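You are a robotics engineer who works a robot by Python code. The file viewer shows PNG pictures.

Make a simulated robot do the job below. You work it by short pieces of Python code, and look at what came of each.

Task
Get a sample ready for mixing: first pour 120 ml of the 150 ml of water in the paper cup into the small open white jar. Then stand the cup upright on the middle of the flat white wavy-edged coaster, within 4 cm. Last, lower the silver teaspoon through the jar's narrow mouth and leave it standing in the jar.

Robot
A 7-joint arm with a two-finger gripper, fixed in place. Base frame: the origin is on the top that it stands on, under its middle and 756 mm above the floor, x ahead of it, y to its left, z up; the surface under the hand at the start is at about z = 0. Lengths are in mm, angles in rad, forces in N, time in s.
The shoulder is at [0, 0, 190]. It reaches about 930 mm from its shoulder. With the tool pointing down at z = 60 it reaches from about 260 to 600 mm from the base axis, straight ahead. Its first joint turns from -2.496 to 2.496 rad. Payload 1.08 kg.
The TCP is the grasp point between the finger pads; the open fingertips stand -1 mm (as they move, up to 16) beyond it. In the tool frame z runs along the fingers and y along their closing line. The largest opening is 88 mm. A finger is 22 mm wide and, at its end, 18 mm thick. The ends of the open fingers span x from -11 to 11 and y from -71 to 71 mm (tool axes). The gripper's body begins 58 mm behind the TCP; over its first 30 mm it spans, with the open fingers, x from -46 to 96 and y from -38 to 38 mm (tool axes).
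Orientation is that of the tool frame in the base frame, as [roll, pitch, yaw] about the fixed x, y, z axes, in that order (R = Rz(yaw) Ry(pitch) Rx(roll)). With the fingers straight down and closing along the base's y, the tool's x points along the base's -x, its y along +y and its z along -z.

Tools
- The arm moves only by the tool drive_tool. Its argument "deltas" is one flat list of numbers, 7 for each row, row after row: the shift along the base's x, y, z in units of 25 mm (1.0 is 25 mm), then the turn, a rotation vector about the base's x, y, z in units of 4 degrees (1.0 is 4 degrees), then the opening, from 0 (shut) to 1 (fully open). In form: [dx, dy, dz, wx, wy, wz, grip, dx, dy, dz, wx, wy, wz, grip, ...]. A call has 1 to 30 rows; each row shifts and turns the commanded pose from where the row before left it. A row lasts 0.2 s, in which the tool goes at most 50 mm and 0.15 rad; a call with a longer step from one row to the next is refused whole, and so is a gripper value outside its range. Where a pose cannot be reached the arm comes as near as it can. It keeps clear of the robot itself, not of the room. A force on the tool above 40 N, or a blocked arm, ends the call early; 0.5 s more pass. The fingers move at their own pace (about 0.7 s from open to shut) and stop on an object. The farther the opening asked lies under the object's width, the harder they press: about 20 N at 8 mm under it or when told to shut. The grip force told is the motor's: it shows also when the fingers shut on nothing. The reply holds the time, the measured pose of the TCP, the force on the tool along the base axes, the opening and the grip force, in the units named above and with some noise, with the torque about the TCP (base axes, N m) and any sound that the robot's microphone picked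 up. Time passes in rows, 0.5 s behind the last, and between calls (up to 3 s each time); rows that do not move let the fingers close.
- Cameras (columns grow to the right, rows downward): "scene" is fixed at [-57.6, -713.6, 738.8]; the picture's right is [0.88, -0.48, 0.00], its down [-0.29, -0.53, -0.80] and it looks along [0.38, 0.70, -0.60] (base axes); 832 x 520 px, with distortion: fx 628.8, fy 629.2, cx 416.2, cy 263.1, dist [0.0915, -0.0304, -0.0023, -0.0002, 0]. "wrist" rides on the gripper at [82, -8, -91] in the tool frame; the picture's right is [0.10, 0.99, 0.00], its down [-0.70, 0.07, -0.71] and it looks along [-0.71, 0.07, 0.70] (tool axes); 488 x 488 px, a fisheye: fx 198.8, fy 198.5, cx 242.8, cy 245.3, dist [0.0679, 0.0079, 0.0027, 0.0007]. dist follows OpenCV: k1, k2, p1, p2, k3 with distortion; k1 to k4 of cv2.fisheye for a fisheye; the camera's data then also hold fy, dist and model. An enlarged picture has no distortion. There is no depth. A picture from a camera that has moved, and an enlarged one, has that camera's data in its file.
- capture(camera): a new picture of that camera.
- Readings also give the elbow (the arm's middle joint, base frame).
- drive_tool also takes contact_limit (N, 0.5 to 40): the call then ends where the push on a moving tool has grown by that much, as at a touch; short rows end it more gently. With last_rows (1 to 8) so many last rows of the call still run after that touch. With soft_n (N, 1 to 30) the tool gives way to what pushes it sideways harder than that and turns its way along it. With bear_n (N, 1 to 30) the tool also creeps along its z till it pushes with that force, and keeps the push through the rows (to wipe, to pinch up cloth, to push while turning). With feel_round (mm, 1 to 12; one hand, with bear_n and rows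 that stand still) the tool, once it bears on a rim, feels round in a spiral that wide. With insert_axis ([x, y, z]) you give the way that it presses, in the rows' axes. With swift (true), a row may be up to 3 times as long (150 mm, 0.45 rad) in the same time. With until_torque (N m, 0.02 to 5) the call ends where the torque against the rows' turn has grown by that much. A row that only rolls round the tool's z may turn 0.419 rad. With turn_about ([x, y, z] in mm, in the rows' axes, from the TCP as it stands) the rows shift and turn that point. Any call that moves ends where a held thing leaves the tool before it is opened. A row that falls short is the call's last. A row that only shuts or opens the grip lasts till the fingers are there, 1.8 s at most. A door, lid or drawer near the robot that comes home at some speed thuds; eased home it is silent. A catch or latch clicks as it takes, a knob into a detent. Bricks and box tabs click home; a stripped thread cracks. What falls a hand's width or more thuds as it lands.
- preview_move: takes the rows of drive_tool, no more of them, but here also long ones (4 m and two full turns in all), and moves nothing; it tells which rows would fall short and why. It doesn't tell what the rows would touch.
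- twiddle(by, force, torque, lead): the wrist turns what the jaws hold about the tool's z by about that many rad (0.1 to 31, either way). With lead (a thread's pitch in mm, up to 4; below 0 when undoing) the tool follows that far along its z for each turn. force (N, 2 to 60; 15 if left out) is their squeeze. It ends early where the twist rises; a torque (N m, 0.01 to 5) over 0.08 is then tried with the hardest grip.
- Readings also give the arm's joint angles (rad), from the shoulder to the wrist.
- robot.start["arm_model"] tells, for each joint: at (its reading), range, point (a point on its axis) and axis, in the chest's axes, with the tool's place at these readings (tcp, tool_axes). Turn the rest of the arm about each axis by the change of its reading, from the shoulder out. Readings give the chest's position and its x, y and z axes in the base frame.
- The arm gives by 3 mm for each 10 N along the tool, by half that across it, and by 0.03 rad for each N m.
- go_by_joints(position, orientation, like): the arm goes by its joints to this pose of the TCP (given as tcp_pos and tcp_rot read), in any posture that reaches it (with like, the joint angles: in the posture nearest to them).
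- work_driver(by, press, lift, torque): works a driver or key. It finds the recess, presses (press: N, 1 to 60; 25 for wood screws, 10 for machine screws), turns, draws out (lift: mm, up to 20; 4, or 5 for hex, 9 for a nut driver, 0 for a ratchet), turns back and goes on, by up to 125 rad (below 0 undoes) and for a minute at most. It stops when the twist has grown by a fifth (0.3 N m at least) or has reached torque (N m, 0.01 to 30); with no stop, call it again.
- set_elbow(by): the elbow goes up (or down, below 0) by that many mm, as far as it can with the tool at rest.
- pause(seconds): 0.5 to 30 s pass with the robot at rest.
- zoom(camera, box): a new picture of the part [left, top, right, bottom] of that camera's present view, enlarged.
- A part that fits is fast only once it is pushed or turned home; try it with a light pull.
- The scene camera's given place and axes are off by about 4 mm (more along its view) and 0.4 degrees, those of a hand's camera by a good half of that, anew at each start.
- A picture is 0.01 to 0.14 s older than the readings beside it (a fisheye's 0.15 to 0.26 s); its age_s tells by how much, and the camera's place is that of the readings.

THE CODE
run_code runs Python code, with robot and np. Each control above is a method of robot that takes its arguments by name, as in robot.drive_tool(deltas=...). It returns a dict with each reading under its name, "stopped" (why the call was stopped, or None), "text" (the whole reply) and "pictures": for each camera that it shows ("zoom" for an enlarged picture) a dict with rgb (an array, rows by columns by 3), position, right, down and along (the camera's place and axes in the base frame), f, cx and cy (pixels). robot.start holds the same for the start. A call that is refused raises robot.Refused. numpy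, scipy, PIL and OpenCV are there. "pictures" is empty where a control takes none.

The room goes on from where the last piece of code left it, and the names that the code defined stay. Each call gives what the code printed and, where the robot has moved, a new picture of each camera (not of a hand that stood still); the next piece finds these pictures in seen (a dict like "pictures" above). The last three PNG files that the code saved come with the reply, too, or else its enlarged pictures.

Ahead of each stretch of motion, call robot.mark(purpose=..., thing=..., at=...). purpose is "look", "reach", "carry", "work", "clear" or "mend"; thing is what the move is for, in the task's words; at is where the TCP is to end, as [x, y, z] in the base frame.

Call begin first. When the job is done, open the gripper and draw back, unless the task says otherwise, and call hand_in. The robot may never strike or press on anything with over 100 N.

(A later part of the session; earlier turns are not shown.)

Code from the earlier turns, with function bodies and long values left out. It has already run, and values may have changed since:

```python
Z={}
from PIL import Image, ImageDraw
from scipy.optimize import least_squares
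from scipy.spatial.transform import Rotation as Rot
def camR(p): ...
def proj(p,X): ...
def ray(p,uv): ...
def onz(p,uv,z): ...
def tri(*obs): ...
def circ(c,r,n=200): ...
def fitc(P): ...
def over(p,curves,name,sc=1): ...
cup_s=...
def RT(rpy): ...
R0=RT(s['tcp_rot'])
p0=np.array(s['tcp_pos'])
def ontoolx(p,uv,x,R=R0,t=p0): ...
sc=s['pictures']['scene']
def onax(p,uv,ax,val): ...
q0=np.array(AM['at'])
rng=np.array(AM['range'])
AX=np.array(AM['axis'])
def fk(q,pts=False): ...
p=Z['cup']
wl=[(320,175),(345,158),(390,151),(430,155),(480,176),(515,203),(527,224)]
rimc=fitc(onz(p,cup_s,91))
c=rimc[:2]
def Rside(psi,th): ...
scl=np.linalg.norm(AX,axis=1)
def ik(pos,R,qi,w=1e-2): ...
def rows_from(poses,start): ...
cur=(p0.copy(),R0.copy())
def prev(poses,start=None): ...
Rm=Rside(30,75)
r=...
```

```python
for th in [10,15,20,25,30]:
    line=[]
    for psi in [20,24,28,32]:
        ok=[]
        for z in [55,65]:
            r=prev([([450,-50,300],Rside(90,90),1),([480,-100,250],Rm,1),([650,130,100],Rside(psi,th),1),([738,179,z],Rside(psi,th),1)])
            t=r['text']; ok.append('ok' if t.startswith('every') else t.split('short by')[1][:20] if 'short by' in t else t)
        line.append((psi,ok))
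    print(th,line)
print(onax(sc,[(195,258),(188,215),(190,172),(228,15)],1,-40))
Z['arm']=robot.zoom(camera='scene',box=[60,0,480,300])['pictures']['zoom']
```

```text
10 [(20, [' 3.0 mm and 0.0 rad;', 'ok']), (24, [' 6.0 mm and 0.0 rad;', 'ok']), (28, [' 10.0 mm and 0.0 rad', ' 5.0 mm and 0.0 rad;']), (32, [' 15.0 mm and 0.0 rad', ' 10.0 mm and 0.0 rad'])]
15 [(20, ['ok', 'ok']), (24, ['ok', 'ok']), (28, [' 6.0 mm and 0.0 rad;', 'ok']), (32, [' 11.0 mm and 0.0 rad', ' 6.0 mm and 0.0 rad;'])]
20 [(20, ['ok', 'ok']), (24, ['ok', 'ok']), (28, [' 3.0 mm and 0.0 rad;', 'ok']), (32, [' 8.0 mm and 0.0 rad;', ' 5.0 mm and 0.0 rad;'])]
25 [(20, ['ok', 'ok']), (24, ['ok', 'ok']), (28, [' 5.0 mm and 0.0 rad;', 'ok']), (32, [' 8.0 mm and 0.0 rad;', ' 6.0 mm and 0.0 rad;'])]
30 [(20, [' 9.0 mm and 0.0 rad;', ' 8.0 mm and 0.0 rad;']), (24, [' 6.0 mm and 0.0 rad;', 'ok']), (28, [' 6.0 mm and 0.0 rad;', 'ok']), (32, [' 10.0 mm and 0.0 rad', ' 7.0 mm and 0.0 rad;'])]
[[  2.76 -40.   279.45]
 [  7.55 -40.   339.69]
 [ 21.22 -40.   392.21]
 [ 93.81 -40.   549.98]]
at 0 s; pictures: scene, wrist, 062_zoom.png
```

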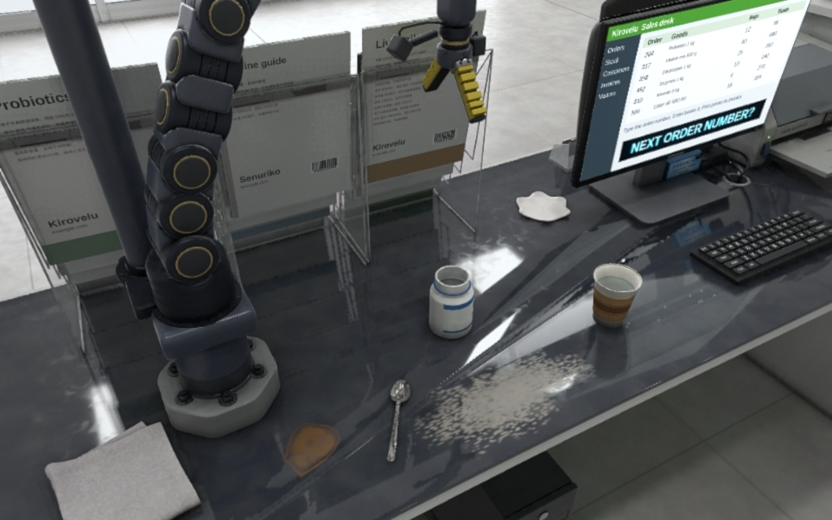

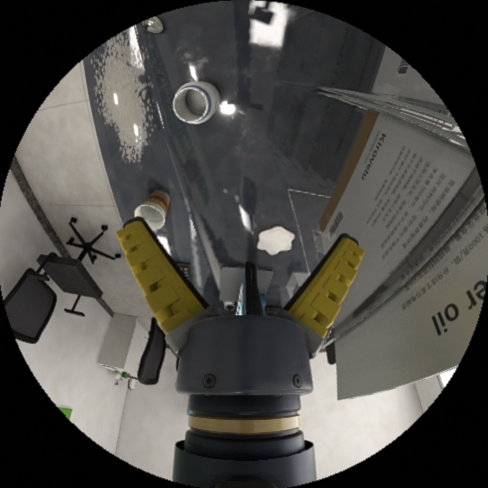

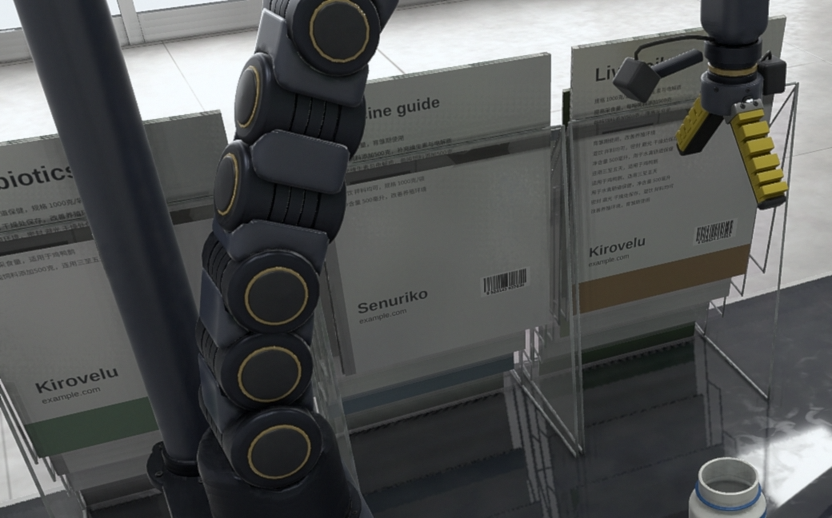

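```python
def Ry(a): c,s_=np.cos(a),np.sin(a); return np.array([[c,0,s_],[0,1,0],[-s_,0,c]])
def Rx(a): c,s_=np.cos(a),np.sin(a); return np.array([[1,0,0],[0,c,-s_],[0,s_,c]])
def Rz(a): c,s_=np.cos(a),np.sin(a); return np.array([[c,-s_,0],[s_,c,0],[0,0,1]])
def fk2(q,pts=False,d=56.,L5=54.,LT=173.):
    R=Rz(-q[0]);p=np.array([0,0,274.2]);P=[p]
    for i in range(3): R=R@Ry(q[1]);p=p+d*R[:,2];P.append(p)
    for i in range(2): R=R@Rx(q[2]);p=p+d*R[:,2];P.append(p)
    for i in range(4): R=R@Ry(q[3]);p=p+d*R[:,2];P.append(p)
    R=R@Rz(q[4]);p=p+L5*R[:,2];P.append(p)
    for i in range(3): R=R@Ry(q[5]);p=p+(d if i<2 else 60)*R[:,2];P.append(p)
    R=R@Rz(q[6]);p=p+(LT-60)*R[:,2];P.append(p)
    return (p,R,np.array(P)) if pts else (p,R)
print(fk2(q0,True))
def ik2(pos,R,qi,w=1e-2):
    def f(q):
        p_,R_=fk2(q); return np.r_[(p_-pos),200*Rot.from_matrix(R_@R.T).as_rotvec(),w*100*(q-qi)*scl]
    r=least_squares(f,np.clip(qi,rng[:,0]+1e-4,rng[:,1]-1e-4),bounds=(rng[:,0],rng[:,1]))
    return r.x,np.linalg.norm(r.fun[:6])
for psi in [-14,0,15,30]:
  for qi in ([.3,.3,0,.2,0,-.3,2.5],[.3,.3,0,.2,-1,-.3,2.5],[.3,.3,0,.2,2.,.3,1.]):
    q,e=ik2(np.array([620,-151,50.]),Rside(psi,15),np.array(qi));print('grasp',psi,q,round(e,1),fk2(q,True)[2][[8,10,12]].ravel().round())
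for psi in [20,24,28]:
  for qi in ([-.2,.5,0,.1,0,-.3,2.5],[-.2,.5,0,.1,-1,-.3,2.5],[-.2,.5,0,.1,2.,.3,1.]):
    q,e=ik2(np.array([737,179,60.]),Rside(psi,15),np.array(qi));print('place',psi,q,round(e,1),fk2(q,True)[2][[8,10,12]].ravel().round())
for psi in [15,30,45,60]:
  for t in [0,40,70]:
    d=np.array([np.cos(np.radians(psi)),np.sin(np.radians(psi)),0])
    q,e=ik2(np.array([376,-37,135.])-65*d,Rside(psi,15+t),np.array([.5,.1,0,.5,0,0,2.]));print('pour',psi,t,q,round(e,1),fk2(q,True)[2][[8,10,12]].ravel().round())
```

```text
(array([419.03,  47.11, 353.6 ]), array([[-1.,  0., -0.],
       [ 0.,  1., -0.],
       [ 0., -0., -1.]]), array([[  0.  ,   0.  , 274.2 ],
       [  8.28,   0.59, 329.58],
       [ 24.64,   1.75, 383.12],
       [ 48.75,   3.46, 433.64],
       [ 72.71,   6.88, 484.14],
       [ 96.53,  11.99, 534.56],
       [134.23,  17.94, 575.54],
       [182.43,  24.18, 603.36],
       [236.77,  30.16, 615.52],
       [292.34,  35.32, 610.92],
       [345.93,  40.31, 606.48],
       [392.61,  44.65, 575.85],
       [419.13,  47.11, 526.6 ],
       [419.1 ,  47.11, 466.6 ],
       [419.03,  47.11, 353.6 ]]))
grasp -14 [-0.02  0.48  0.2   0.36 -0.07 -0.35  3.  ] 21.5 [358. -73. 289. 385. -77. 182. 458. -98. 103.]
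grasp -14 [-0.02  0.48  0.2   0.36 -0.07 -0.35  3.  ] 21.5 [358. -73. 289. 385. -77. 182. 458. -98. 103.]
grasp -14 [-0.14  0.49  0.32  0.34  2.86  0.34  0.03] 0.0 [ 351.  -79.  277.  381.  -90.  171.  458. -111.   95.]
grasp 0 [ 0.12  0.47  0.18  0.38 -0.38 -0.37  3.  ] 37.1 [ 346. -112.  290.  368. -117.  182.  442. -126.  102.]
grasp 0 [ 0.12  0.47  0.18  0.38 -0.38 -0.37  3.  ] 37.1 [ 346. -112.  290.  368. -117.  182.  442. -126.  102.]
grasp 0 [0.14 0.49 0.2  0.34 2.55 0.35 0.14] 0.0 [ 345. -130.  277.  375. -143.  172.  453. -151.   95.]
grasp 15 [ 0.35  0.49  0.05  0.37 -0.57 -0.38  3.  ] 56.5 [ 338. -146.  280.  358. -154.  172.  434. -154.   92.]
grasp 15 [ 0.35  0.49  0.05  0.37 -0.57 -0.38  3.  ] 56.5 [ 338. -146.  280.  358. -154.  172.  434. -154.   92.]
grasp 15 [0.34 0.52 0.11 0.29 2.17 0.35 0.36] 0.0 [ 338. -172.  269.  377. -196.  169.  459. -194.   95.]
grasp 30 [ 0.54  0.5  -0.05  0.35 -0.74 -0.39  3.  ] 79.6 [ 330. -172.  270.  353. -184.  164.  430. -175.   85.]
grasp 30 [ 0.54  0.5  -0.05  0.35 -0.74 -0.39  3.  ] 79.6 [ 330. -172.  270.  353. -184.  164.  430. -175.   85.]
grasp 30 [0.51 0.56 0.04 0.2  1.78 0.36 0.67] 0.0 [ 333. -206.  249.  389. -244.  162.  475. -235.   95.]
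place 20 [ 0.09  0.65 -0.19  0.04 -0.02 -0.08  3.  ] 9.1 [386.  61. 206. 475.  94. 152. 573. 127. 109.]
place 20 [ 0.09  0.65 -0.19  0.04 -0.02 -0.08  3.  ] 9.1 [386.  61. 206. 475.  94. 152. 573. 127. 109.]
place 20 [-0.34  0.65  0.09  0.04  2.5   0.11  0.63] 0.0 [385.  85. 203. 480.  97. 148. 580. 122. 105.]
place 24 [ 0.17  0.65 -0.24  0.05 -0.07 -0.08  3.  ] 18.5 [384.  52. 209. 474.  87. 155. 570. 124. 112.]
place 24 [ 0.17  0.65 -0.24  0.05 -0.07 -0.08  3.  ] 18.5 [384.  52. 209. 474.  87. 155. 570. 124. 112.]
place 24 [-0.18  0.65  0.01  0.04  2.34  0.12  0.71] 0.6 [391.  66. 202. 485.  81. 148. 584. 111. 105.]
place 28 [ 0.22  0.65 -0.27  0.05 -0.11 -0.07  3.  ] 28.7 [383.  46. 211. 472.  83. 158. 568. 121. 115.]
place 28 [ 0.22  0.65 -0.27  0.05 -0.11 -0.07  3.  ] 28.7 [383.  46. 211. 472.  83. 158. 568. 121. 115.]
place 28 [-0.16  0.65  0.01  0.04  2.14  0.13  0.87] 3.8 [392.  56. 203. 488.  69. 150. 586. 101. 107.]
pour 15 0 [ 1.05  0.43  0.16  0.65  1.61  0.43 -0.73] 41.2 [ 115. -279.  283.  107. -204.  203.  164. -133.  142.]
pour 15 40 [ 0.48  0.16  0.15  0.65 -0.8  -0.09  3.  ] 37.5 [ 202. -146.  495.  223. -126.  389.  259. -103.  285.]
pour 15 70 [ 0.2   0.15 -0.02  0.59  0.31  0.08  2.4 ] 0.0 [245. -44. 522. 277. -54. 417. 299. -58. 307.]
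pour 30 0 [ 1.02  0.35  0.14  0.65  1.58  0.38 -0.54] 1.4 [ 129. -275.  346.  124. -219.  251.  176. -154.  179.]
pour 30 40 [ 0.61  0.18  0.17  0.65 -1.19 -0.11  3.  ] 9.7 [ 185. -177.  484.  206. -155.  379.  244. -127.  278.]
pour 30 70 [0.26 0.16 0.01 0.58 0.16 0.1  2.2 ] 0.0 [247. -67. 520. 284. -75. 417. 307. -77. 307.]
pour 45 0 [0.75 0.34 0.63 0.55 0.3  0.24 0.39] 0.0 [  74. -278.  329.  137. -254.  242.  212. -201.  180.]
pour 45 40 [ 0.6   0.2   0.39  0.6  -0.24  0.05  1.55] 0.0 [ 152. -223.  457.  208. -192.  368.  260. -153.  277.]
pour 45 70 [0.29 0.18 0.04 0.55 0.04 0.12 2.  ] 0.0 [251. -86. 517. 294. -93. 416. 319. -94. 307.]
pour 60 0 [0.56 0.35 0.5  0.44 0.44 0.39 0.44] 0.0 [ 155. -282.  357.  201. -289.  257.  260. -238.  180.]
pour 60 40 [ 0.48  0.22  0.39  0.52 -0.08  0.17  1.23] 0.0 [ 180. -224.  460.  244. -213.  371.  294. -179.  277.]
pour 60 70 [ 0.29  0.19  0.07  0.52 -0.06  0.15  1.78] 0.0 [ 257.  -99.  513.  307. -107.  415.  336. -106.  307.]
at 0 s; pictures: none, as the robot has not moved
```

```python
from scipy.spatial.transform import Slerp, RotationSpline
from scipy.interpolate import CubicSpline, PchipInterpolator
JAR=np.array([376.5,-37.3,109.]);CUP=np.array([625.,-151.,0]);COA=np.array([741.,181.5,9.])
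def dcyl(P,c,r,z1):
    a=np.hypot(P[:,0]-c[0],P[:,1]-c[1])-r;b=P[:,2]-z1
    return np.where((a<0)&(b<0),np.maximum(a,b),np.hypot(np.maximum(a,0),np.maximum(b,0)))
def dbox(P,lo,hi):
    d=np.maximum(np.maximum(np.array(lo)-P,P-np.array(hi)),0);return np.linalg.norm(d,axis=1)
def spheres(q,g=1.):
    p,R,P=fk2(q,True);S=[(*x,40) for x in P[3:13]]+[(*(P[i]+P[i+1])/2,38) for i in range(3,13)]
    T=[(0,0,-113,32),(0,0,-78,38),(82,-8,-95,24),(55,-4,-105,12),(-35,0,-90,18)]
    al=np.radians(-8+49*g)
    for sg in(-1,1):
        for l in(20,45,70): T.append((0,sg*(12+l*np.sin(al)+9*np.cos(al)),-62+l*np.cos(al)-9*np.sin(al),13))
    S+=[(*(p+R@np.array(t[:3])),t[3]) for t in T];return np.array(S)
def clear(S,cup=None):
    P,r=S[:,:3],S[:,3]
    d=dict(jar=(dcyl(P,JAR,36,109)-r).min(),stand=(dbox(P,[-300,172,0],[572,400,440])-r).min(),mon=(dbox(P,[730,85,100],[1300,125,430])-r).min(),table=(P[:,2]-r).min())
    if cup is not None: d['cup']=(dcyl(P,cup,38,92)-r).min()
    return d
def check(poses,q,cup=None,verbose=False):
    m={};Q=[]
    for P,R,g in poses:
        q,e=ik2(np.array(P),R,q);Q.append(q);c=clear(spheres(q,g),cup);c['-err']=-e
        if verbose: print(np.round(P),q,{k:round(v) for k,v in c.items()})
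        for k,v in c.items(): m[k]=min(m.get(k,1e9),round(v,1))
    return m,np.array(Q)
def ease(n,a=.25):
    t=(np.arange(n)+.5)/n; v=np.minimum(1,np.minimum(t,1-t)/a); v=np.sin(v*np.pi/2)**1.5; return np.cumsum(v)/v.sum()
def steps(poses,start=None):
    d=np.array(rows_from(poses,start or cur)).reshape(-1,7);return (np.linalg.norm(d[:,:3],axis=1).max()*25).round(1),np.radians(np.linalg.norm(d[:,3:6],axis=1).max()*4).round(3)
PSI,TH=20,15
Rg=Rside(PSI,TH);hd=np.array([np.cos(np.radians(PSI)),np.sin(np.radians(PSI)),0])
Pg=CUP-4*hd+[0,0,50];Ppre=Pg-75*Rg[:,2]
qpre,e=ik2(Ppre,Rg,np.array([.4,.5,.1,.3,2.,.35,.4]));print(Ppre,qpre,e)
u=ease(30,.2)
print('joint path');A=[(*fk2(q0+(qpre-q0)*x),1) for x in u];print(steps(A));print(check(A[::3]+A[-1:],q0,CUP,True)[0])
print('slerp');sl=Slerp([0,1],Rot.from_matrix([R0,Rg]));print(np.degrees(Rot.from_matrix(Rg@R0.T).as_rotvec()))
B=[(p0+(Ppre-p0)*x,sl(min(x,1)).as_matrix(),1) for x in u];print(steps(B));print(check(B[::3]+B[-1:],q0,CUP,True)[0])
```

```text
[ 553.17 -177.15   69.41] [0.51 0.47 0.13 0.36 1.92 0.38 0.27] 0.0031236569313832633
joint path
(np.float64(31.2), np.float64(0.128))
[419.  47. 353.] [-0.07  0.15 -0.03  0.3   0.06  0.5   0.09] {'jar': 246, 'stand': 47, 'mon': 261, 'table': 355, 'cup': 332, '-err': 0}
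[421.  59. 330.] [-0.06  0.17  0.    0.3   0.13  0.49  0.12] {'jar': 215, 'stand': 38, 'mon': 254, 'table': 324, 'cup': 312, '-err': 0}
[430.  78. 293.] [-0.05  0.21  0.06  0.31  0.28  0.47  0.16] {'jar': 165, 'stand': 28, 'mon': 242, 'table': 272, 'cup': 286, '-err': 0}
[447.  90. 266.] [-0.03  0.24  0.13  0.31  0.44  0.46  0.19] {'jar': 132, 'stand': 31, 'mon': 232, 'table': 233, 'cup': 271, '-err': 0}
[474.  87. 246.] [-0.    0.28  0.19  0.31  0.62  0.44  0.22] {'jar': 113, 'stand': 54, 'mon': 199, 'table': 205, 'cup': 232, '-err': 0}
[507.  65. 226.] [0.02 0.32 0.26 0.31 0.8  0.43 0.26] {'jar': 102, 'stand': 98, 'mon': 162, 'table': 184, 'cup': 182, '-err': 0}
[539.  23. 200.] [0.04 0.36 0.32 0.31 1.   0.42 0.29] {'jar': 93, 'stand': 135, 'mon': 154, 'table': 162, 'cup': 129, '-err': 0}
[562. -39. 164.] [0.06 0.4  0.38 0.31 1.21 0.4  0.33] {'jar': 87, 'stand': 139, 'mon': 200, 'table': 134, 'cup': 85, '-err': 0}
[ 567. -114.  116.] [0.09 0.45 0.42 0.31 1.43 0.39 0.38] {'jar': 96, 'stand': 143, 'mon': 249, 'table': 85, 'cup': 24, '-err': 0}
[ 556. -169.   75.] [0.1  0.48 0.45 0.31 1.6  0.39 0.42] {'jar': 112, 'stand': 145, 'mon': 279, 'table': 46, 'cup': 51, '-err': 0}
[ 553. -177.   69.] [0.11 0.48 0.45 0.31 1.62 0.38 0.43] {'jar': 115, 'stand': 145, 'mon': 284, 'table': 41, 'cup': 61, '-err': 0}
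{'jar': np.float64(87.1), 'stand': np.float64(27.8), 'mon': np.float64(154.2), 'table': np.float64(40.9), 'cup': np.float64(23.5), '-err': np.float64(-0.0)}
slerp
[  99.36   17.59 -129.5 ]
(np.float64(15.7), np.float64(0.116))
[420.  47. 354.] [-0.07  0.15 -0.03  0.3   0.06  0.5   0.09] {'jar': 247, 'stand': 48, 'mon': 260, 'table': 356, 'cup': 333, '-err': 0}
[427.  34. 338.] [-0.02  0.16  0.    0.31  0.1   0.48  0.14] {'jar': 224, 'stand': 63, 'mon': 257, 'table': 333, 'cup': 311, '-err': 0}
[443.   8. 305.] [0.07 0.19 0.06 0.32 0.21 0.45 0.21] {'jar': 179, 'stand': 99, 'mon': 250, 'table': 288, 'cup': 270, '-err': 0}
[459. -20. 270.] [0.16 0.22 0.13 0.33 0.32 0.42 0.26] {'jar': 134, 'stand': 143, 'mon': 229, 'table': 242, 'cup': 233, '-err': 0}
[475. -47. 235.] [0.21 0.26 0.2  0.33 0.45 0.39 0.29] {'jar': 95, 'stand': 149, 'mon': 225, 'table': 201, 'cup': 202, '-err': 0}
[492. -74. 200.] [0.25 0.3  0.27 0.33 0.61 0.37 0.3 ] {'jar': 64, 'stand': 154, 'mon': 239, 'table': 163, 'cup': 154, '-err': 0}
[ 508. -101.  166.] [0.25 0.34 0.34 0.33 0.81 0.36 0.29] {'jar': 50, 'stand': 157, 'mon': 266, 'table': 130, 'cup': 104, '-err': 0}
[ 524. -129.  131.] [0.22 0.39 0.4  0.33 1.06 0.36 0.3 ] {'jar': 61, 'stand': 157, 'mon': 299, 'table': 102, 'cup': 61, '-err': 0}
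[ 540. -156.   97.] [0.17 0.44 0.44 0.32 1.36 0.37 0.34] {'jar': 88, 'stand': 153, 'mon': 293, 'table': 73, 'cup': 43, '-err': 0}
[ 552. -175.   73.] [0.13 0.48 0.44 0.31 1.6  0.38 0.41] {'jar': 112, 'stand': 148, 'mon': 285, 'table': 45, 'cup': 58, '-err': 0}
[ 553. -177.   69.] [0.12 0.48 0.44 0.31 1.63 0.38 0.42] {'jar': 115, 'stand': 147, 'mon': 284, 'table': 41, 'cup': 61, '-err': 0}
{'jar': np.float64(49.8), 'stand': np.float64(47.8), 'mon': np.float64(225.3), 'table': np.float64(40.9), 'cup': np.float64(43.3), '-err': np.float64(-0.0)}
at 0 s; pictures: none, as the robot has not moved
```

```python
B=[(p0+(Ppre-p0)*x+np.array([5,-8,15])*np.sin(np.pi*x),sl(min(x,1)).as_matrix(),1) for x in u]
print(prev(B)['text'])
for PP in [55,65,75]:
    d=np.array([np.cos(np.radians(PP)),np.sin(np.radians(PP)),0])
    seq=B[4::5]+[(Pg,Rg,1),(Pg+[0,0,30],Rg,1),([480,-150,110],Rside(45,15),1),(JAR-75*d+[0,0,-10],Rside(PP,15),1),(JAR-65*d+[0,0,10],Rside(PP,45),1),(JAR-62*d+[0,0,20],Rside(PP,65),1),(JAR-60*d+[0,0,35],Rside(PP,88),1),(JAR-75*d+[10,0,40],Rside(PP,45),1),([500,-60,150],Rside(45,15),1),([640,125,110],Rside(30,15),1),([737,179,80],Rside(24,15),1),([737,179,57],Rside(24,15),1)]
    print(PP,prev(seq)['text'])
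```

```text
every row is in reach
55 every row is in reach
65 every row is in reach
75 every row is in reach
at 0 s; pictures: scene, wrist
```

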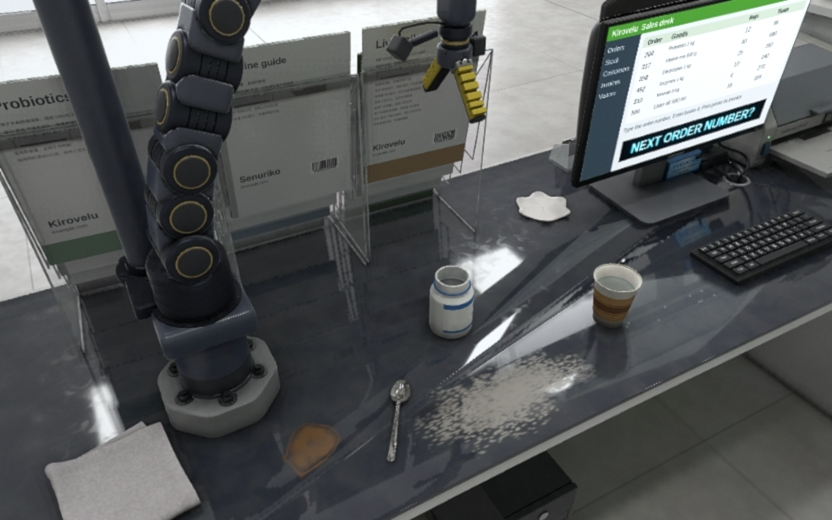

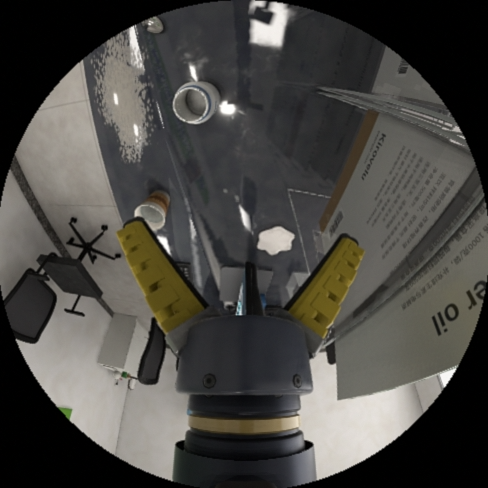

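```python
Z['wspoon0']=robot.zoom(camera='wrist',box=[130,0,190,50])['pictures']['zoom']
LOG=[]
def show(r):
    print({k:r[k] for k in r if k not in('pictures','text','chest position','chest axes')})
def go(poses,**kw):
    global cur,last,qn
    r=robot.drive_tool(deltas=rows_from(poses,cur),**kw);last=r
    if r['stopped']: cur=(np.array(r['tcp_pos'],float),RT(r['tcp_rot'])); print('STOPPED',r['text'])
    else: cur=(np.array(poses[-1][0],float),poses[-1][1].copy())
    qn=np.array(r['joint angles']);LOG.append(r);show(r)
    print(' pos err',np.array(r['tcp_pos'])-poses[-1][0],'rot err deg',np.degrees(Rot.from_matrix(RT(r['tcp_rot'])@poses[-1][1].T).as_rotvec()),'fk',fk2(qn)[0])
    return r
robot.mark(purpose='reach',thing='paper cup',at=[float(x) for x in Pg])
r=go(B)
```

```text
{'stopped': None, 'clock': 6.3, 'tcp_pos': [554.0, -177.4, 68.0], 'tcp_rot': [-3.13, -1.311, 0.34], 'contact_force': [-0.3, 0.1, 0.2], 'ft_torque': [-0.02, -0.02, 0.0], 'finger_gap': 87.9, 'gripper_force': 0.0, 'joint angles': [0.024, 0.49, 0.506, 0.291, 1.585, 0.394, 0.471], 'elbow': [284.0, -199.0, 288.5], "joints allow a turn about the tool's z of": [2.618, -3.491]}
 pos err [ 0.83 -0.25 -1.41] rot err deg [ 0.2  -0.05  0.12] fk [ 552.11 -178.23   68.46]
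at 6 s; pictures: scene, wrist, 069_zoom.png
```

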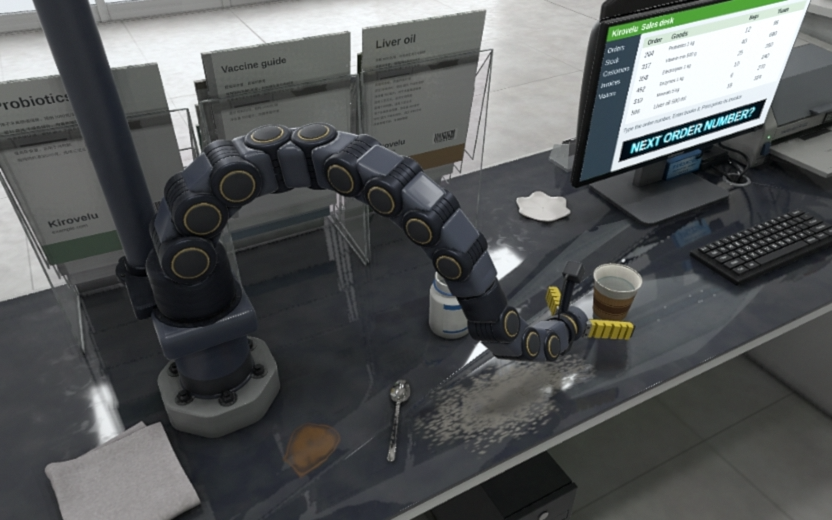

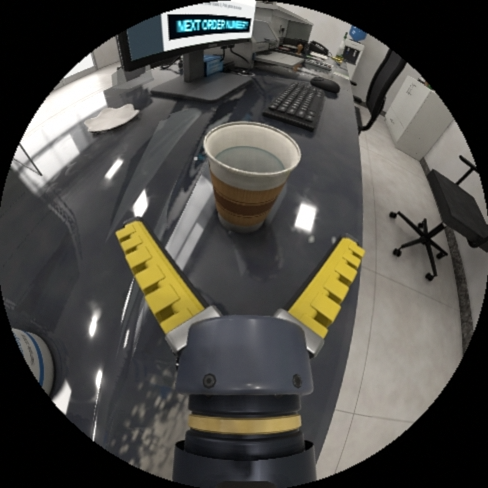

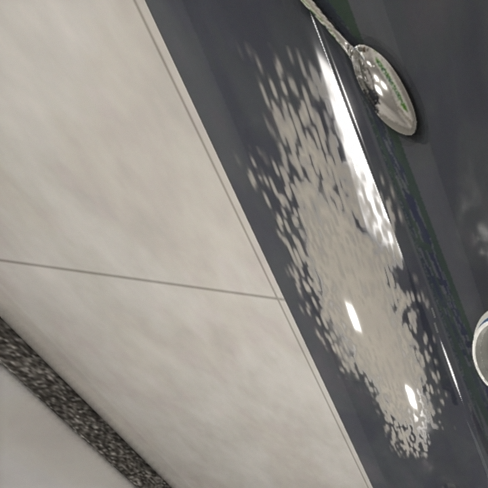

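```python
W1=seen['wrist']
Z['wcup1']=robot.zoom(camera='wrist',box=[190,112,315,237])['pictures']['zoom']
Z['wcoa1']=robot.zoom(camera='wrist',box=[70,50,170,150])['pictures']['zoom']
p=Z['wcup1'];print({k:v for k,v in p.items() if k!='rgb'})
Image.fromarray(p['rgb']).resize((976,976),Image.LANCZOS).save('a.png')
Image.fromarray(Z['wcoa1']['rgb']).resize((976,976),Image.LANCZOS).save('b.png')
```

```text
{'position': array([ 487.1, -191.9,  171.6]), 'right': array([ 0.37, -0.93,  0.1 ]), 'down': array([-0.79, -0.36, -0.5 ]), 'along': array([ 0.49,  0.11, -0.86]), 'f': 648.1, 'cx': 204.7, 'cy': 514.9, 'age_s': 0.255}
at 6 s; pictures: a.png, b.png
```

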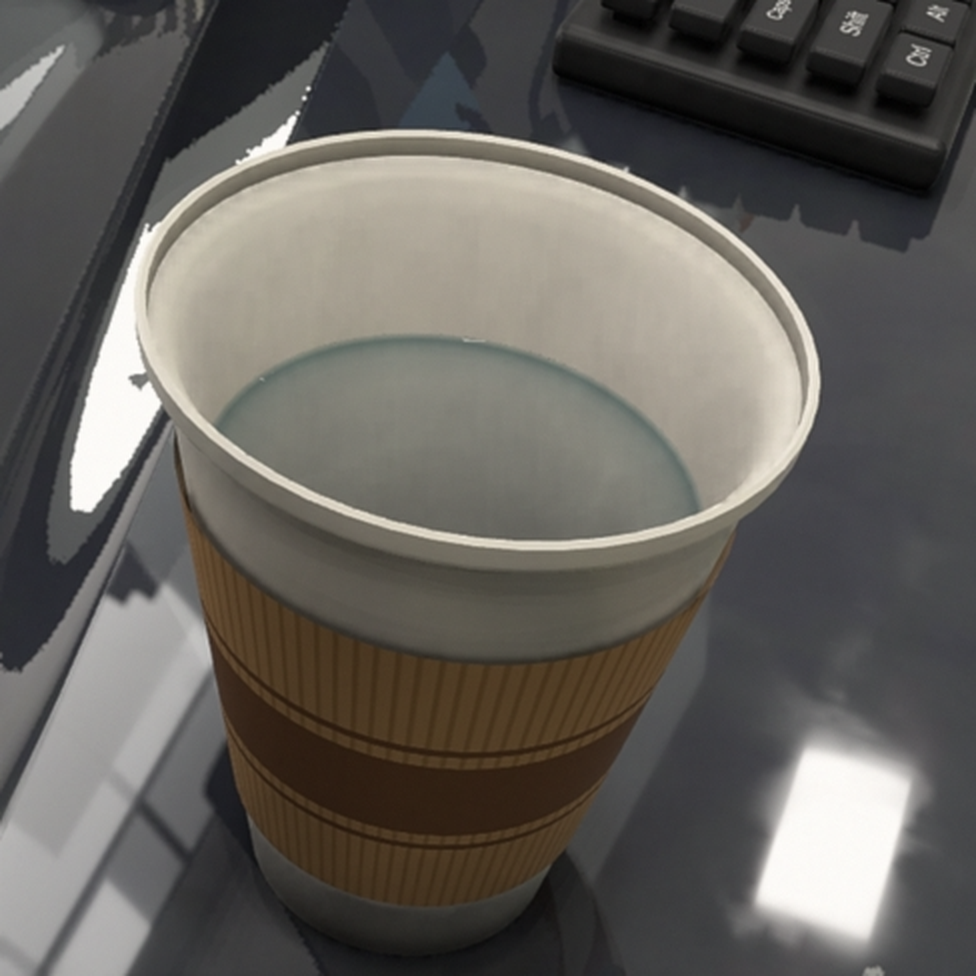

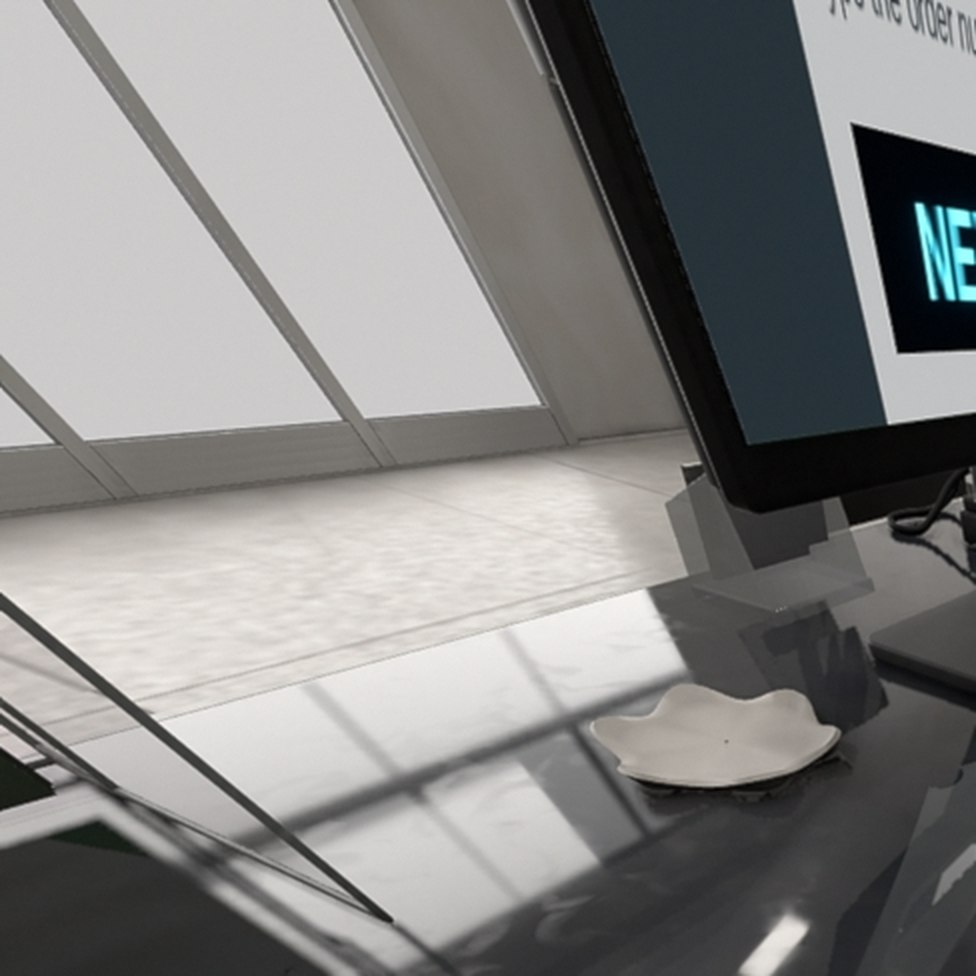

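```python
h=lambda L:(np.array(L,float)+.5)/2-.5
p=Z['wcup1']
rim1=h([(137,305),(160,227),(230,168),(320,138),(420,130),(540,146),(650,186),(750,252),(805,325),(819,385),(800,448),(740,503),(650,538),(540,548),(420,533),(300,492),(200,422),(150,355)])
wl1=h([(218,425),(262,378),(340,343),(420,335),(500,343),(590,378),(660,435),(698,503)])
base1=h([(258,865),(290,912),(340,941),(410,955),(480,942),(530,905),(548,870)])
for z in [86,88,90,92,94,96]:
    print(z,fitc(onz(p,rim1,z)),fitc(onz(Z['cup'],cup_s,z)))
for z in [60,62,64,66,68,70]: print('wl',z,fitc(onz(p,wl1,z)))
for z in [0,2,4]: print('base',z,fitc(onz(p,base1,z)))
slv_top=h([(190,510),(250,578),(340,632),(440,658),(530,662),(620,643),(690,603)])
slv_bot=h([(252,822),(290,868),(350,898),(420,907),(490,899),(550,866)])
for z in [70,73,76,79]: print('sleeve top',z,fitc(onz(p,slv_top,z)))
for z in [14,17,20,23]: print('sleeve bot',z,fitc(onz(p,slv_bot,z)))
print('coaster',tri((Z['coaster'],(400,278)),(Z['wmon'],(308.5,98.5)),(Z['wcoa1'],h([(726,741)])[0])), tri((Z['wmon'],(308.5,98.5)),(Z['wcoa1'],h([(726,741)])[0])))
print('stand foot',onz(Z['wcoa1'],h([(390,919)]),0),tri((Z['wcoa1'],h([(390,919)])[0]),(Z['stand'],(428,421))))
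print('mon corner',tri((Z['wcoa1'],h([(735,507)])[0]),(Z['wmon'],(172,197))))
```

```text
86 [ 626.69 -154.41   38.63    0.41] [ 631.14 -146.56   39.02    0.58]
88 [ 623.43 -155.28   37.73    0.4 ] [ 629.03 -148.3    38.91    0.58]
90 [ 620.16 -156.16   36.83    0.39] [ 626.92 -150.04   38.79    0.58]
92 [ 616.9  -157.04   35.92    0.38] [ 624.81 -151.77   38.67    0.57]
94 [ 613.64 -157.91   35.02    0.37] [ 622.7  -153.51   38.55    0.57]
96 [ 610.38 -158.79   34.12    0.36] [ 620.59 -155.25   38.43    0.57]
wl 60 [ 630.88 -152.92   32.73    0.18]
wl 62 [ 628.31 -153.62   32.14    0.18]
wl 64 [ 625.73 -154.32   31.55    0.18]
wl 66 [ 623.15 -155.02   30.97    0.17]
wl 68 [ 620.58 -155.72   30.38    0.17]
wl 70 [ 618.   -156.42   29.79    0.17]
base 0 [ 621.26 -155.1    25.51    0.1 ]
base 2 [ 619.7  -155.53   25.21    0.1 ]
base 4 [ 618.14 -155.96   24.91    0.1 ]
sleeve top 70 [ 623.47 -155.38   34.68    0.11]
sleeve top 73 [ 619.44 -156.46   33.65    0.11]
sleeve top 76 [ 615.42 -157.54   32.63    0.11]
sleeve top 79 [ 611.39 -158.62   31.6     0.1 ]
sleeve bot 14 [ 623.24 -154.57   28.43    0.26]
sleeve bot 17 [ 620.65 -155.28   27.89    0.25]
sleeve bot 20 [ 618.06 -155.99   27.35    0.25]
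sleeve bot 23 [ 615.47 -156.7    26.81    0.24]
coaster (array([746.59, 183.93,   4.9 ]), [np.float64(3.1808067033744183), np.float64(1.2418013778966523), np.float64(2.3220008119505775)]) (array([748.03, 183.44,   2.93]), [np.float64(0.5746142127680006), np.float64(0.5746142127679261)])
stand foot [[569.94 181.4    0.  ]] (array([571.58, 186.38,  -1.42]), [np.float64(0.992575696179576), np.float64(0.992575696179672)])
mon corner (array([735.91,  89.37, 103.85]), [np.float64(2.439781927504177), np.float64(2.439781927504486)])
at 6 s; pictures: none, as the robot has not moved
```

```python
CUP=np.array([622.,-155.3,0]);COA=np.array([746.5,183.5,4.5])
Pg=CUP-5.5*hd+[0,0,51]
u=ease(9,.45);Pa=cur[0].copy()
A=[(Pa+(Pg-Pa)*x,Rg,1-(1-0.77)*np.clip((i-3)/5,0,1)) for i,x in enumerate(u)]
print([round(a[2],2) for a in A],steps(A))
robot.mark(purpose='reach',thing='paper cup',at=[float(x) for x in Pg])
r=go(A)
Z['wcup2']=robot.zoom(camera='wrist',box=[140,130,360,350])['pictures']['zoom']
Image.fromarray(Z['wcup2']['rgb']).resize((976,976),Image.LANCZOS).save('a.png')
```

```text
[np.float64(1.0), np.float64(1.0), np.float64(1.0), np.float64(1.0), np.float64(0.95), np.float64(0.91), np.float64(0.86), np.float64(0.82), np.float64(0.77)] (np.float64(12.8), np.float64(0.0))
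{'stopped': None, 'clock': 8.3, 'tcp_pos': [615.7, -157.4, 49.5], 'tcp_rot': [-3.132, -1.313, 0.335], 'contact_force': [-0.6, 0.1, -0.5], 'ft_torque': [-0.02, 0.05, 0.04], 'finger_gap': 69.1, 'gripper_force': 2.3, 'joint angles': [-0.005, 0.552, 0.379, 0.225, 1.845, 0.379, 0.63], 'elbow': [331.0, -160.0, 256.1], "joints allow a turn about the tool's z of": [2.443, -3.84]}
 pos err [-1.13 -0.22 -1.5 ] rot err deg [ 0.21 -0.17 -0.27] fk [ 614.17 -156.48   49.37]
at 8 s; pictures: scene, wrist, a.png
```

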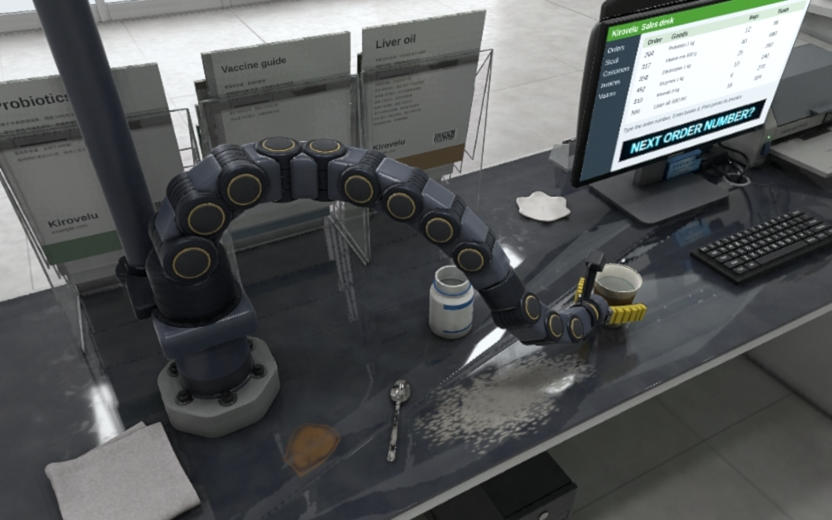

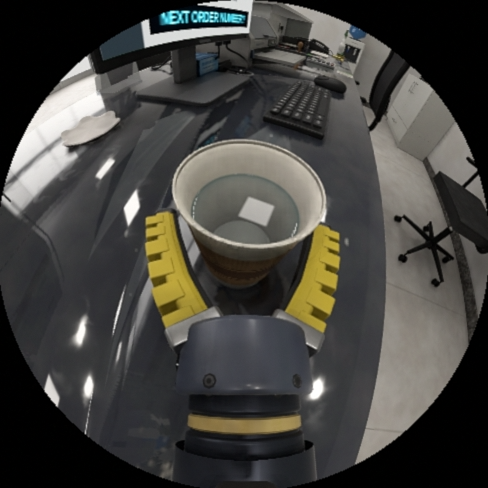

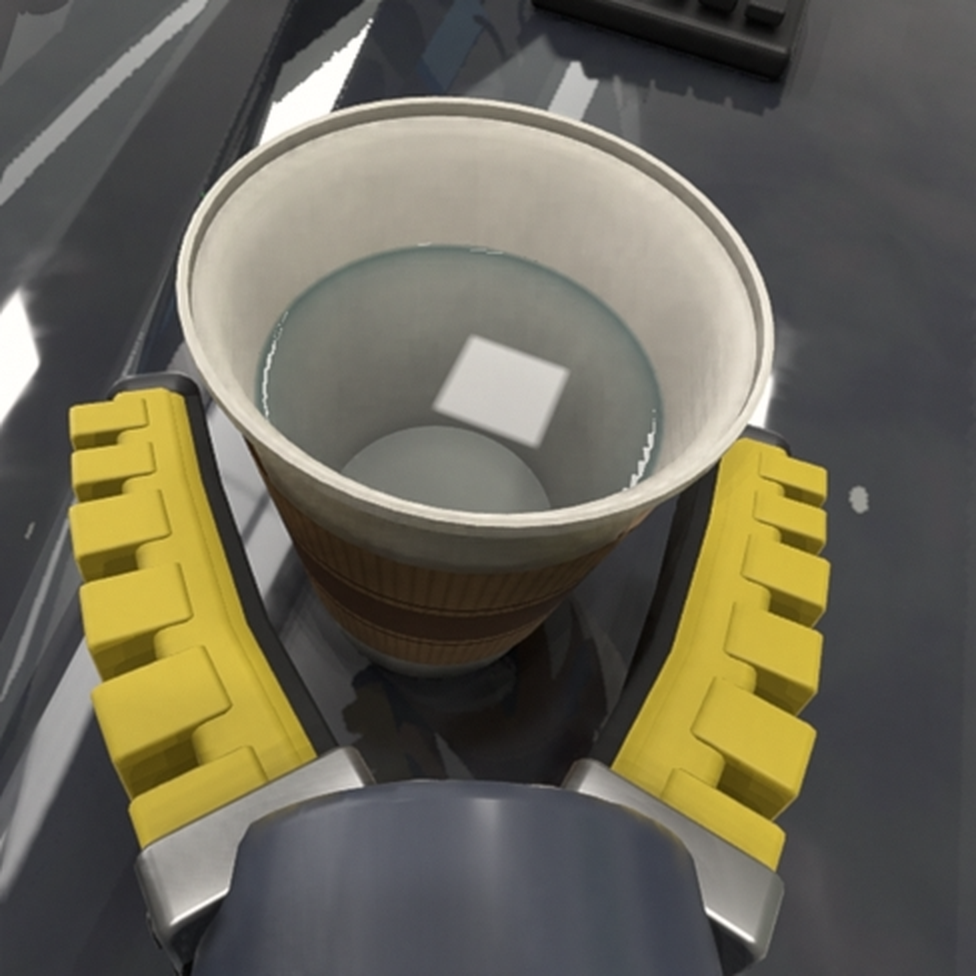

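```python
p=Z['wcup2'];Rm_=RT(r['tcp_rot']);Pm_=np.array(r['tcp_pos'])
L=ontoolx(p,h([(195,385),(210,460),(228,545),(255,620),(295,685),(333,745)]),11,Rm_,Pm_);Rr=ontoolx(p,h([(700,485),(686,560),(665,640),(635,700),(608,755)]),11,Rm_,Pm_)
print(L,Rr)
rim2=h([(177,285),(195,215),(260,147),(350,108),(440,97),(550,111),(660,163),(740,245),(774,340),(755,415),(690,480),(600,518),(500,527),(400,513),(300,470),(215,392)])
wl2=h([(262,390),(272,335),(310,285),(370,254),(440,244),(520,257),(590,294),(645,355),(663,420),(650,465)])
fl2=h([(342,470),(370,442),(410,428),(450,427),(490,439),(525,467),(549,505)])
for z in [86,88,90,92]: print(z,fitc(onz(p,rim2,z)),fitc(onz(Z['wcup1'],rim1,z)))
for z in [62,64,66,68,70]: print('wl',z,fitc(onz(p,wl2,z)),fitc(onz(Z['wcup1'],wl1,z)))
for z in [0,3,6,9,12]: print('floor',z,fitc(onz(p,fl2,z)))
P=onz(p,rim2,89);c=fitc(P);print(np.c_[np.degrees(np.arctan2(P[:,1]-c[1],P[:,0]-c[0])),np.hypot(P[:,0]-c[0],P[:,1]-c[1])].T)
P=onz(Z['wcup1'],rim1,89);c=fitc(P);print(np.c_[np.degrees(np.arctan2(P[:,1]-c[1],P[:,0]-c[0])),np.hypot(P[:,0]-c[0],P[:,1]-c[1])].T)
P=onz(Z['cup'],cup_s,91);c=fitc(P);print(np.c_[np.degrees(np.arctan2(P[:,1]-c[1],P[:,0]-c[0])),np.hypot(P[:,0]-c[0],P[:,1]-c[1])].T)
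print('axis in tool',(np.array([[622,-155.3,z] for z in (0,50,62,88.5)])-Pm_)@Rm_)
```

```text
[[ 11.   -44.47   7.31]
 [ 11.   -38.   -10.56]
 [ 11.   -31.97 -26.85]
 [ 11.   -26.3  -38.55]
 [ 11.   -20.26 -47.13]
 [ 11.   -15.22 -54.13]] [[ 11.    36.66  -7.71]
 [ 11.    30.6  -23.86]
 [ 11.    24.58 -37.82]
 [ 11.    19.07 -46.67]
 [ 11.    14.74 -53.73]]
86 [ 626.16 -152.82   39.82    0.23] [ 626.69 -154.41   38.63    0.41]
88 [ 623.9  -153.34   38.65    0.23] [ 623.43 -155.28   37.73    0.4 ]
90 [ 621.65 -153.87   37.48    0.22] [ 620.16 -156.16   36.83    0.39]
92 [ 619.39 -154.39   36.31    0.21] [ 616.9  -157.04   35.92    0.38]
wl 62 [ 627.11 -152.52   32.9     0.3 ] [ 628.31 -153.62   32.14    0.18]
wl 64 [ 625.42 -152.92   32.18    0.29] [ 625.73 -154.32   31.55    0.18]
wl 66 [ 623.73 -153.31   31.47    0.28] [ 623.15 -155.02   30.97    0.17]
wl 68 [ 622.04 -153.7    30.75    0.28] [ 620.58 -155.72   30.38    0.17]
wl 70 [ 620.35 -154.09   30.04    0.27] [ 618.   -156.42   29.79    0.17]
floor 0 [ 636.37 -150.11   27.79    0.23]
floor 3 [ 634.67 -150.51   27.25    0.22]
floor 6 [ 632.98 -150.91   26.71    0.22]
floor 9 [ 631.29 -151.31   26.17    0.21]
floor 12 [ 629.59 -151.7    25.62    0.21]
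[[ 121.27  101.94   76.8    51.99   30.2     4.21  -25.08  -54.79  -81.92 -102.21 -122.9  -141.14 -157.6  -173.36  169.11  147.75]
 [  38.09   38.06   37.88   38.02   38.23   38.54   37.85   37.47   38.21   38.31   38.1    38.12   38.     38.12   38.09   37.97]]
[[ 118.44   95.36   72.11   51.66   32.      8.98  -14.21  -40.15  -62.82  -79.78  -97.87 -116.59 -134.34 -151.59 -169.38  171.39  149.89  131.78]
 [  37.14   37.4    37.74   37.82   37.67   37.18   36.57   36.65   37.     37.42   37.71   37.74   37.73   37.41   37.07   36.97   36.74   36.97]]
[[ 139.5   111.08   84.01   60.57   35.34    7.06  -21.7   -44.74  -71.9   -99.58 -121.57 -145.35 -172.29  162.15]
 [  37.75   38.47   39.06   39.52   39.1    38.7    38.36   38.16   38.46   38.65   39.23   39.49   39.4    37.77]]
axis in tool [[-46.17   0.27  19.04]
 [  2.18   0.15   6.29]
 [ 13.78   0.12   3.23]
 [ 39.4    0.05  -3.52]]
at 8 s; pictures: none, as the robot has not moved
```

```python
robot.mark(purpose='reach',thing='paper cup',at=[float(x) for x in Pg])
G=0.60
r=go([(Pg,Rg,g) for g in (0.71,0.65,G,G,G)])
Z['wcup3']=robot.zoom(camera='wrist',box=[140,130,360,350])['pictures']['zoom']
Image.fromarray(Z['wcup3']['rgb']).resize((976,976),Image.LANCZOS).save('a.png')
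```

```text
{'stopped': None, 'clock': 10.1, 'tcp_pos': [615.8, -157.3, 49.5], 'tcp_rot': [-3.132, -1.313, 0.335], 'contact_force': [0.0, -0.6, 0.8], 'mean force': [-0.11, 0.06, 0.16], 'ft_torque': [0.0, 0.03, -0.02], 'finger_gap': 55.9, 'gripper_force': 8.5, 'joint angles': [-0.005, 0.552, 0.379, 0.225, 1.845, 0.379, 0.628], 'elbow': [331.0, -160.0, 256.1], "joints allow a turn about the tool's z of": [2.443, -3.84]}
 pos err [-1.03 -0.12 -1.5 ] rot err deg [ 0.21 -0.17 -0.27] fk [ 614.17 -156.48   49.37]
at 10 s; pictures: scene, wrist, a.png
```

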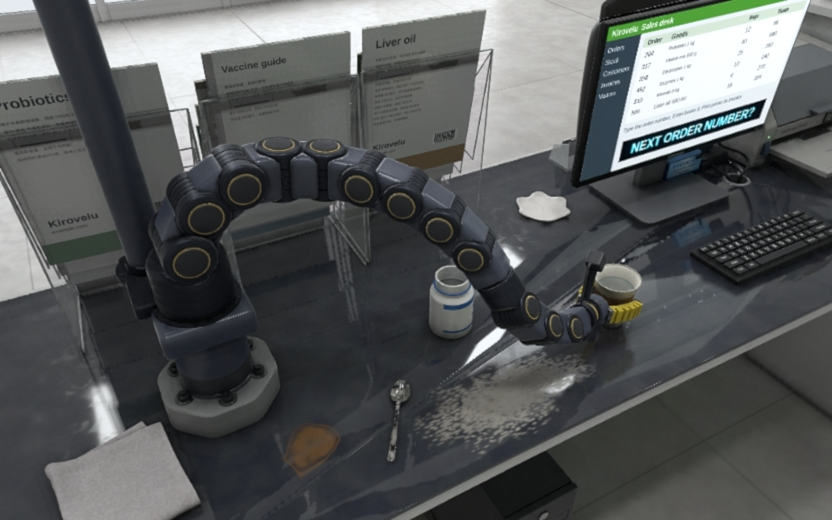

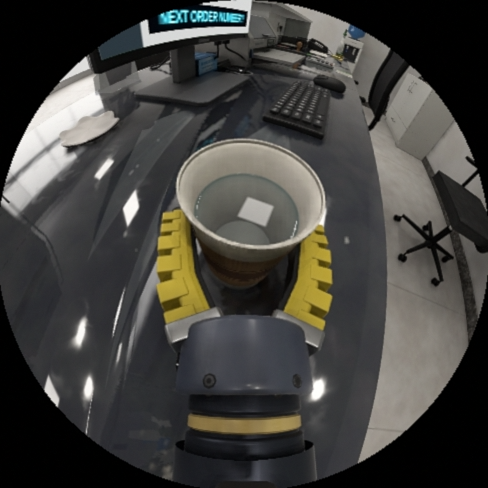

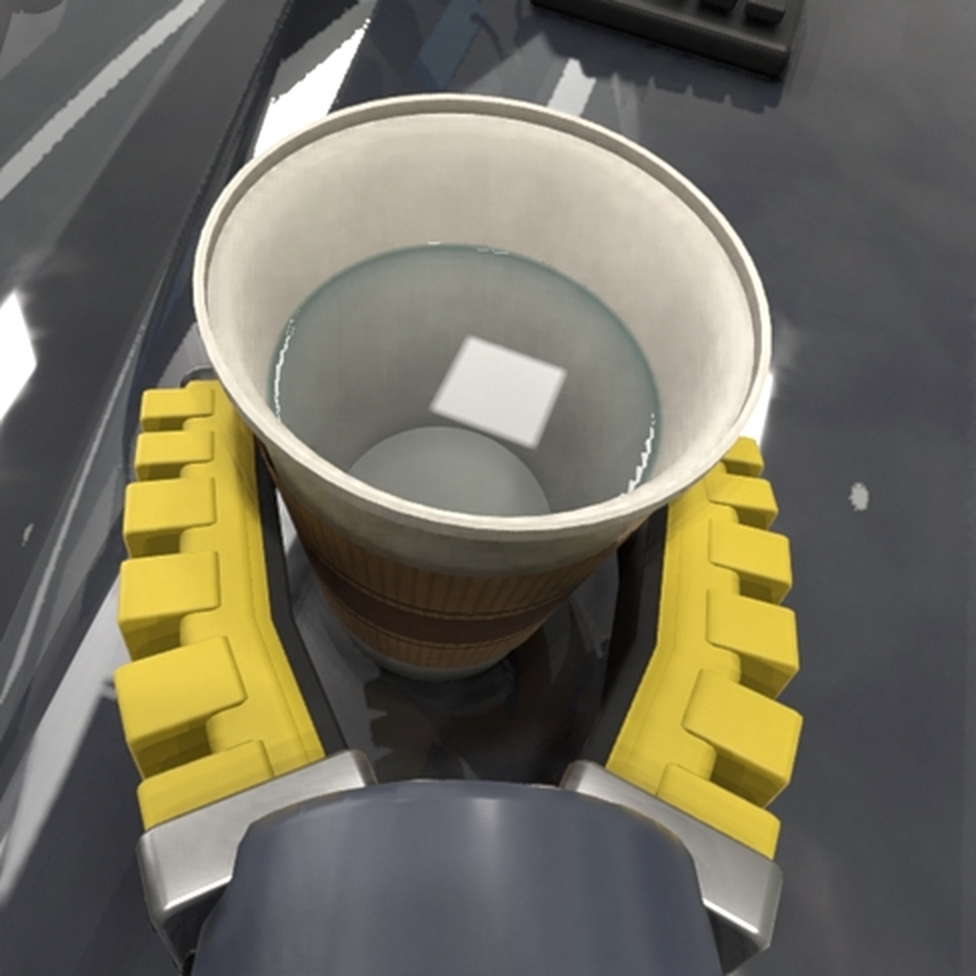

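```python
Rgm=RT(r['tcp_rot']);Pgm=np.array(r['tcp_pos'])
robot.mark(purpose='carry',thing='paper cup',at=[float(x) for x in Pg+[-8,-1,32]])
u=ease(8,.5)
A=[(Pg+np.array([-8*x**2,-1*x**2,32*x]),Rg,G) for x in u]
r=go(A)
w=robot.pause(seconds=3);show(w)
Z['wcup4']=robot.zoom(camera='wrist',box=[140,130,360,350])['pictures']['zoom']
Image.fromarray(Z['wcup4']['rgb']).resize((976,976),Image.LANCZOS).save('a.png')
```

```text
{'stopped': None, 'clock': 11.9, 'tcp_pos': [609.4, -157.1, 81.4], 'tcp_rot': [-3.13, -1.312, 0.341], 'contact_force': [-0.4, -0.1, -1.1], 'ft_torque': [0.02, -0.01, 0.02], 'finger_gap': 55.9, 'gripper_force': 8.8, 'joint angles': [0.012, 0.504, 0.407, 0.257, 1.738, 0.367, 0.595], 'elbow': [321.7, -170.4, 287.5], "joints allow a turn about the tool's z of": [2.443, -3.84]}
 pos err [ 0.57  1.08 -1.6 ] rot err deg [ 0.22 -0.1   0.18] fk [ 606.33 -158.68   79.82]
{'stopped': None, 'clock': 14.9, 'tcp_pos': [609.5, -156.9, 81.4], 'tcp_rot': [-3.129, -1.312, 0.339], 'contact_force': [1.2, -0.4, -2.1], 'mean force': [0.15, -0.01, -1.5], 'ft_torque': [0.01, 0.01, 0.0], 'finger_gap': 55.9, 'gripper_force': 9.1, 'joint angles': [0.012, 0.504, 0.405, 0.255, 1.738, 0.368, 0.595], 'elbow': [321.7, -170.4, 287.5]}
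at 15 s; pictures: scene, wrist, a.png
```

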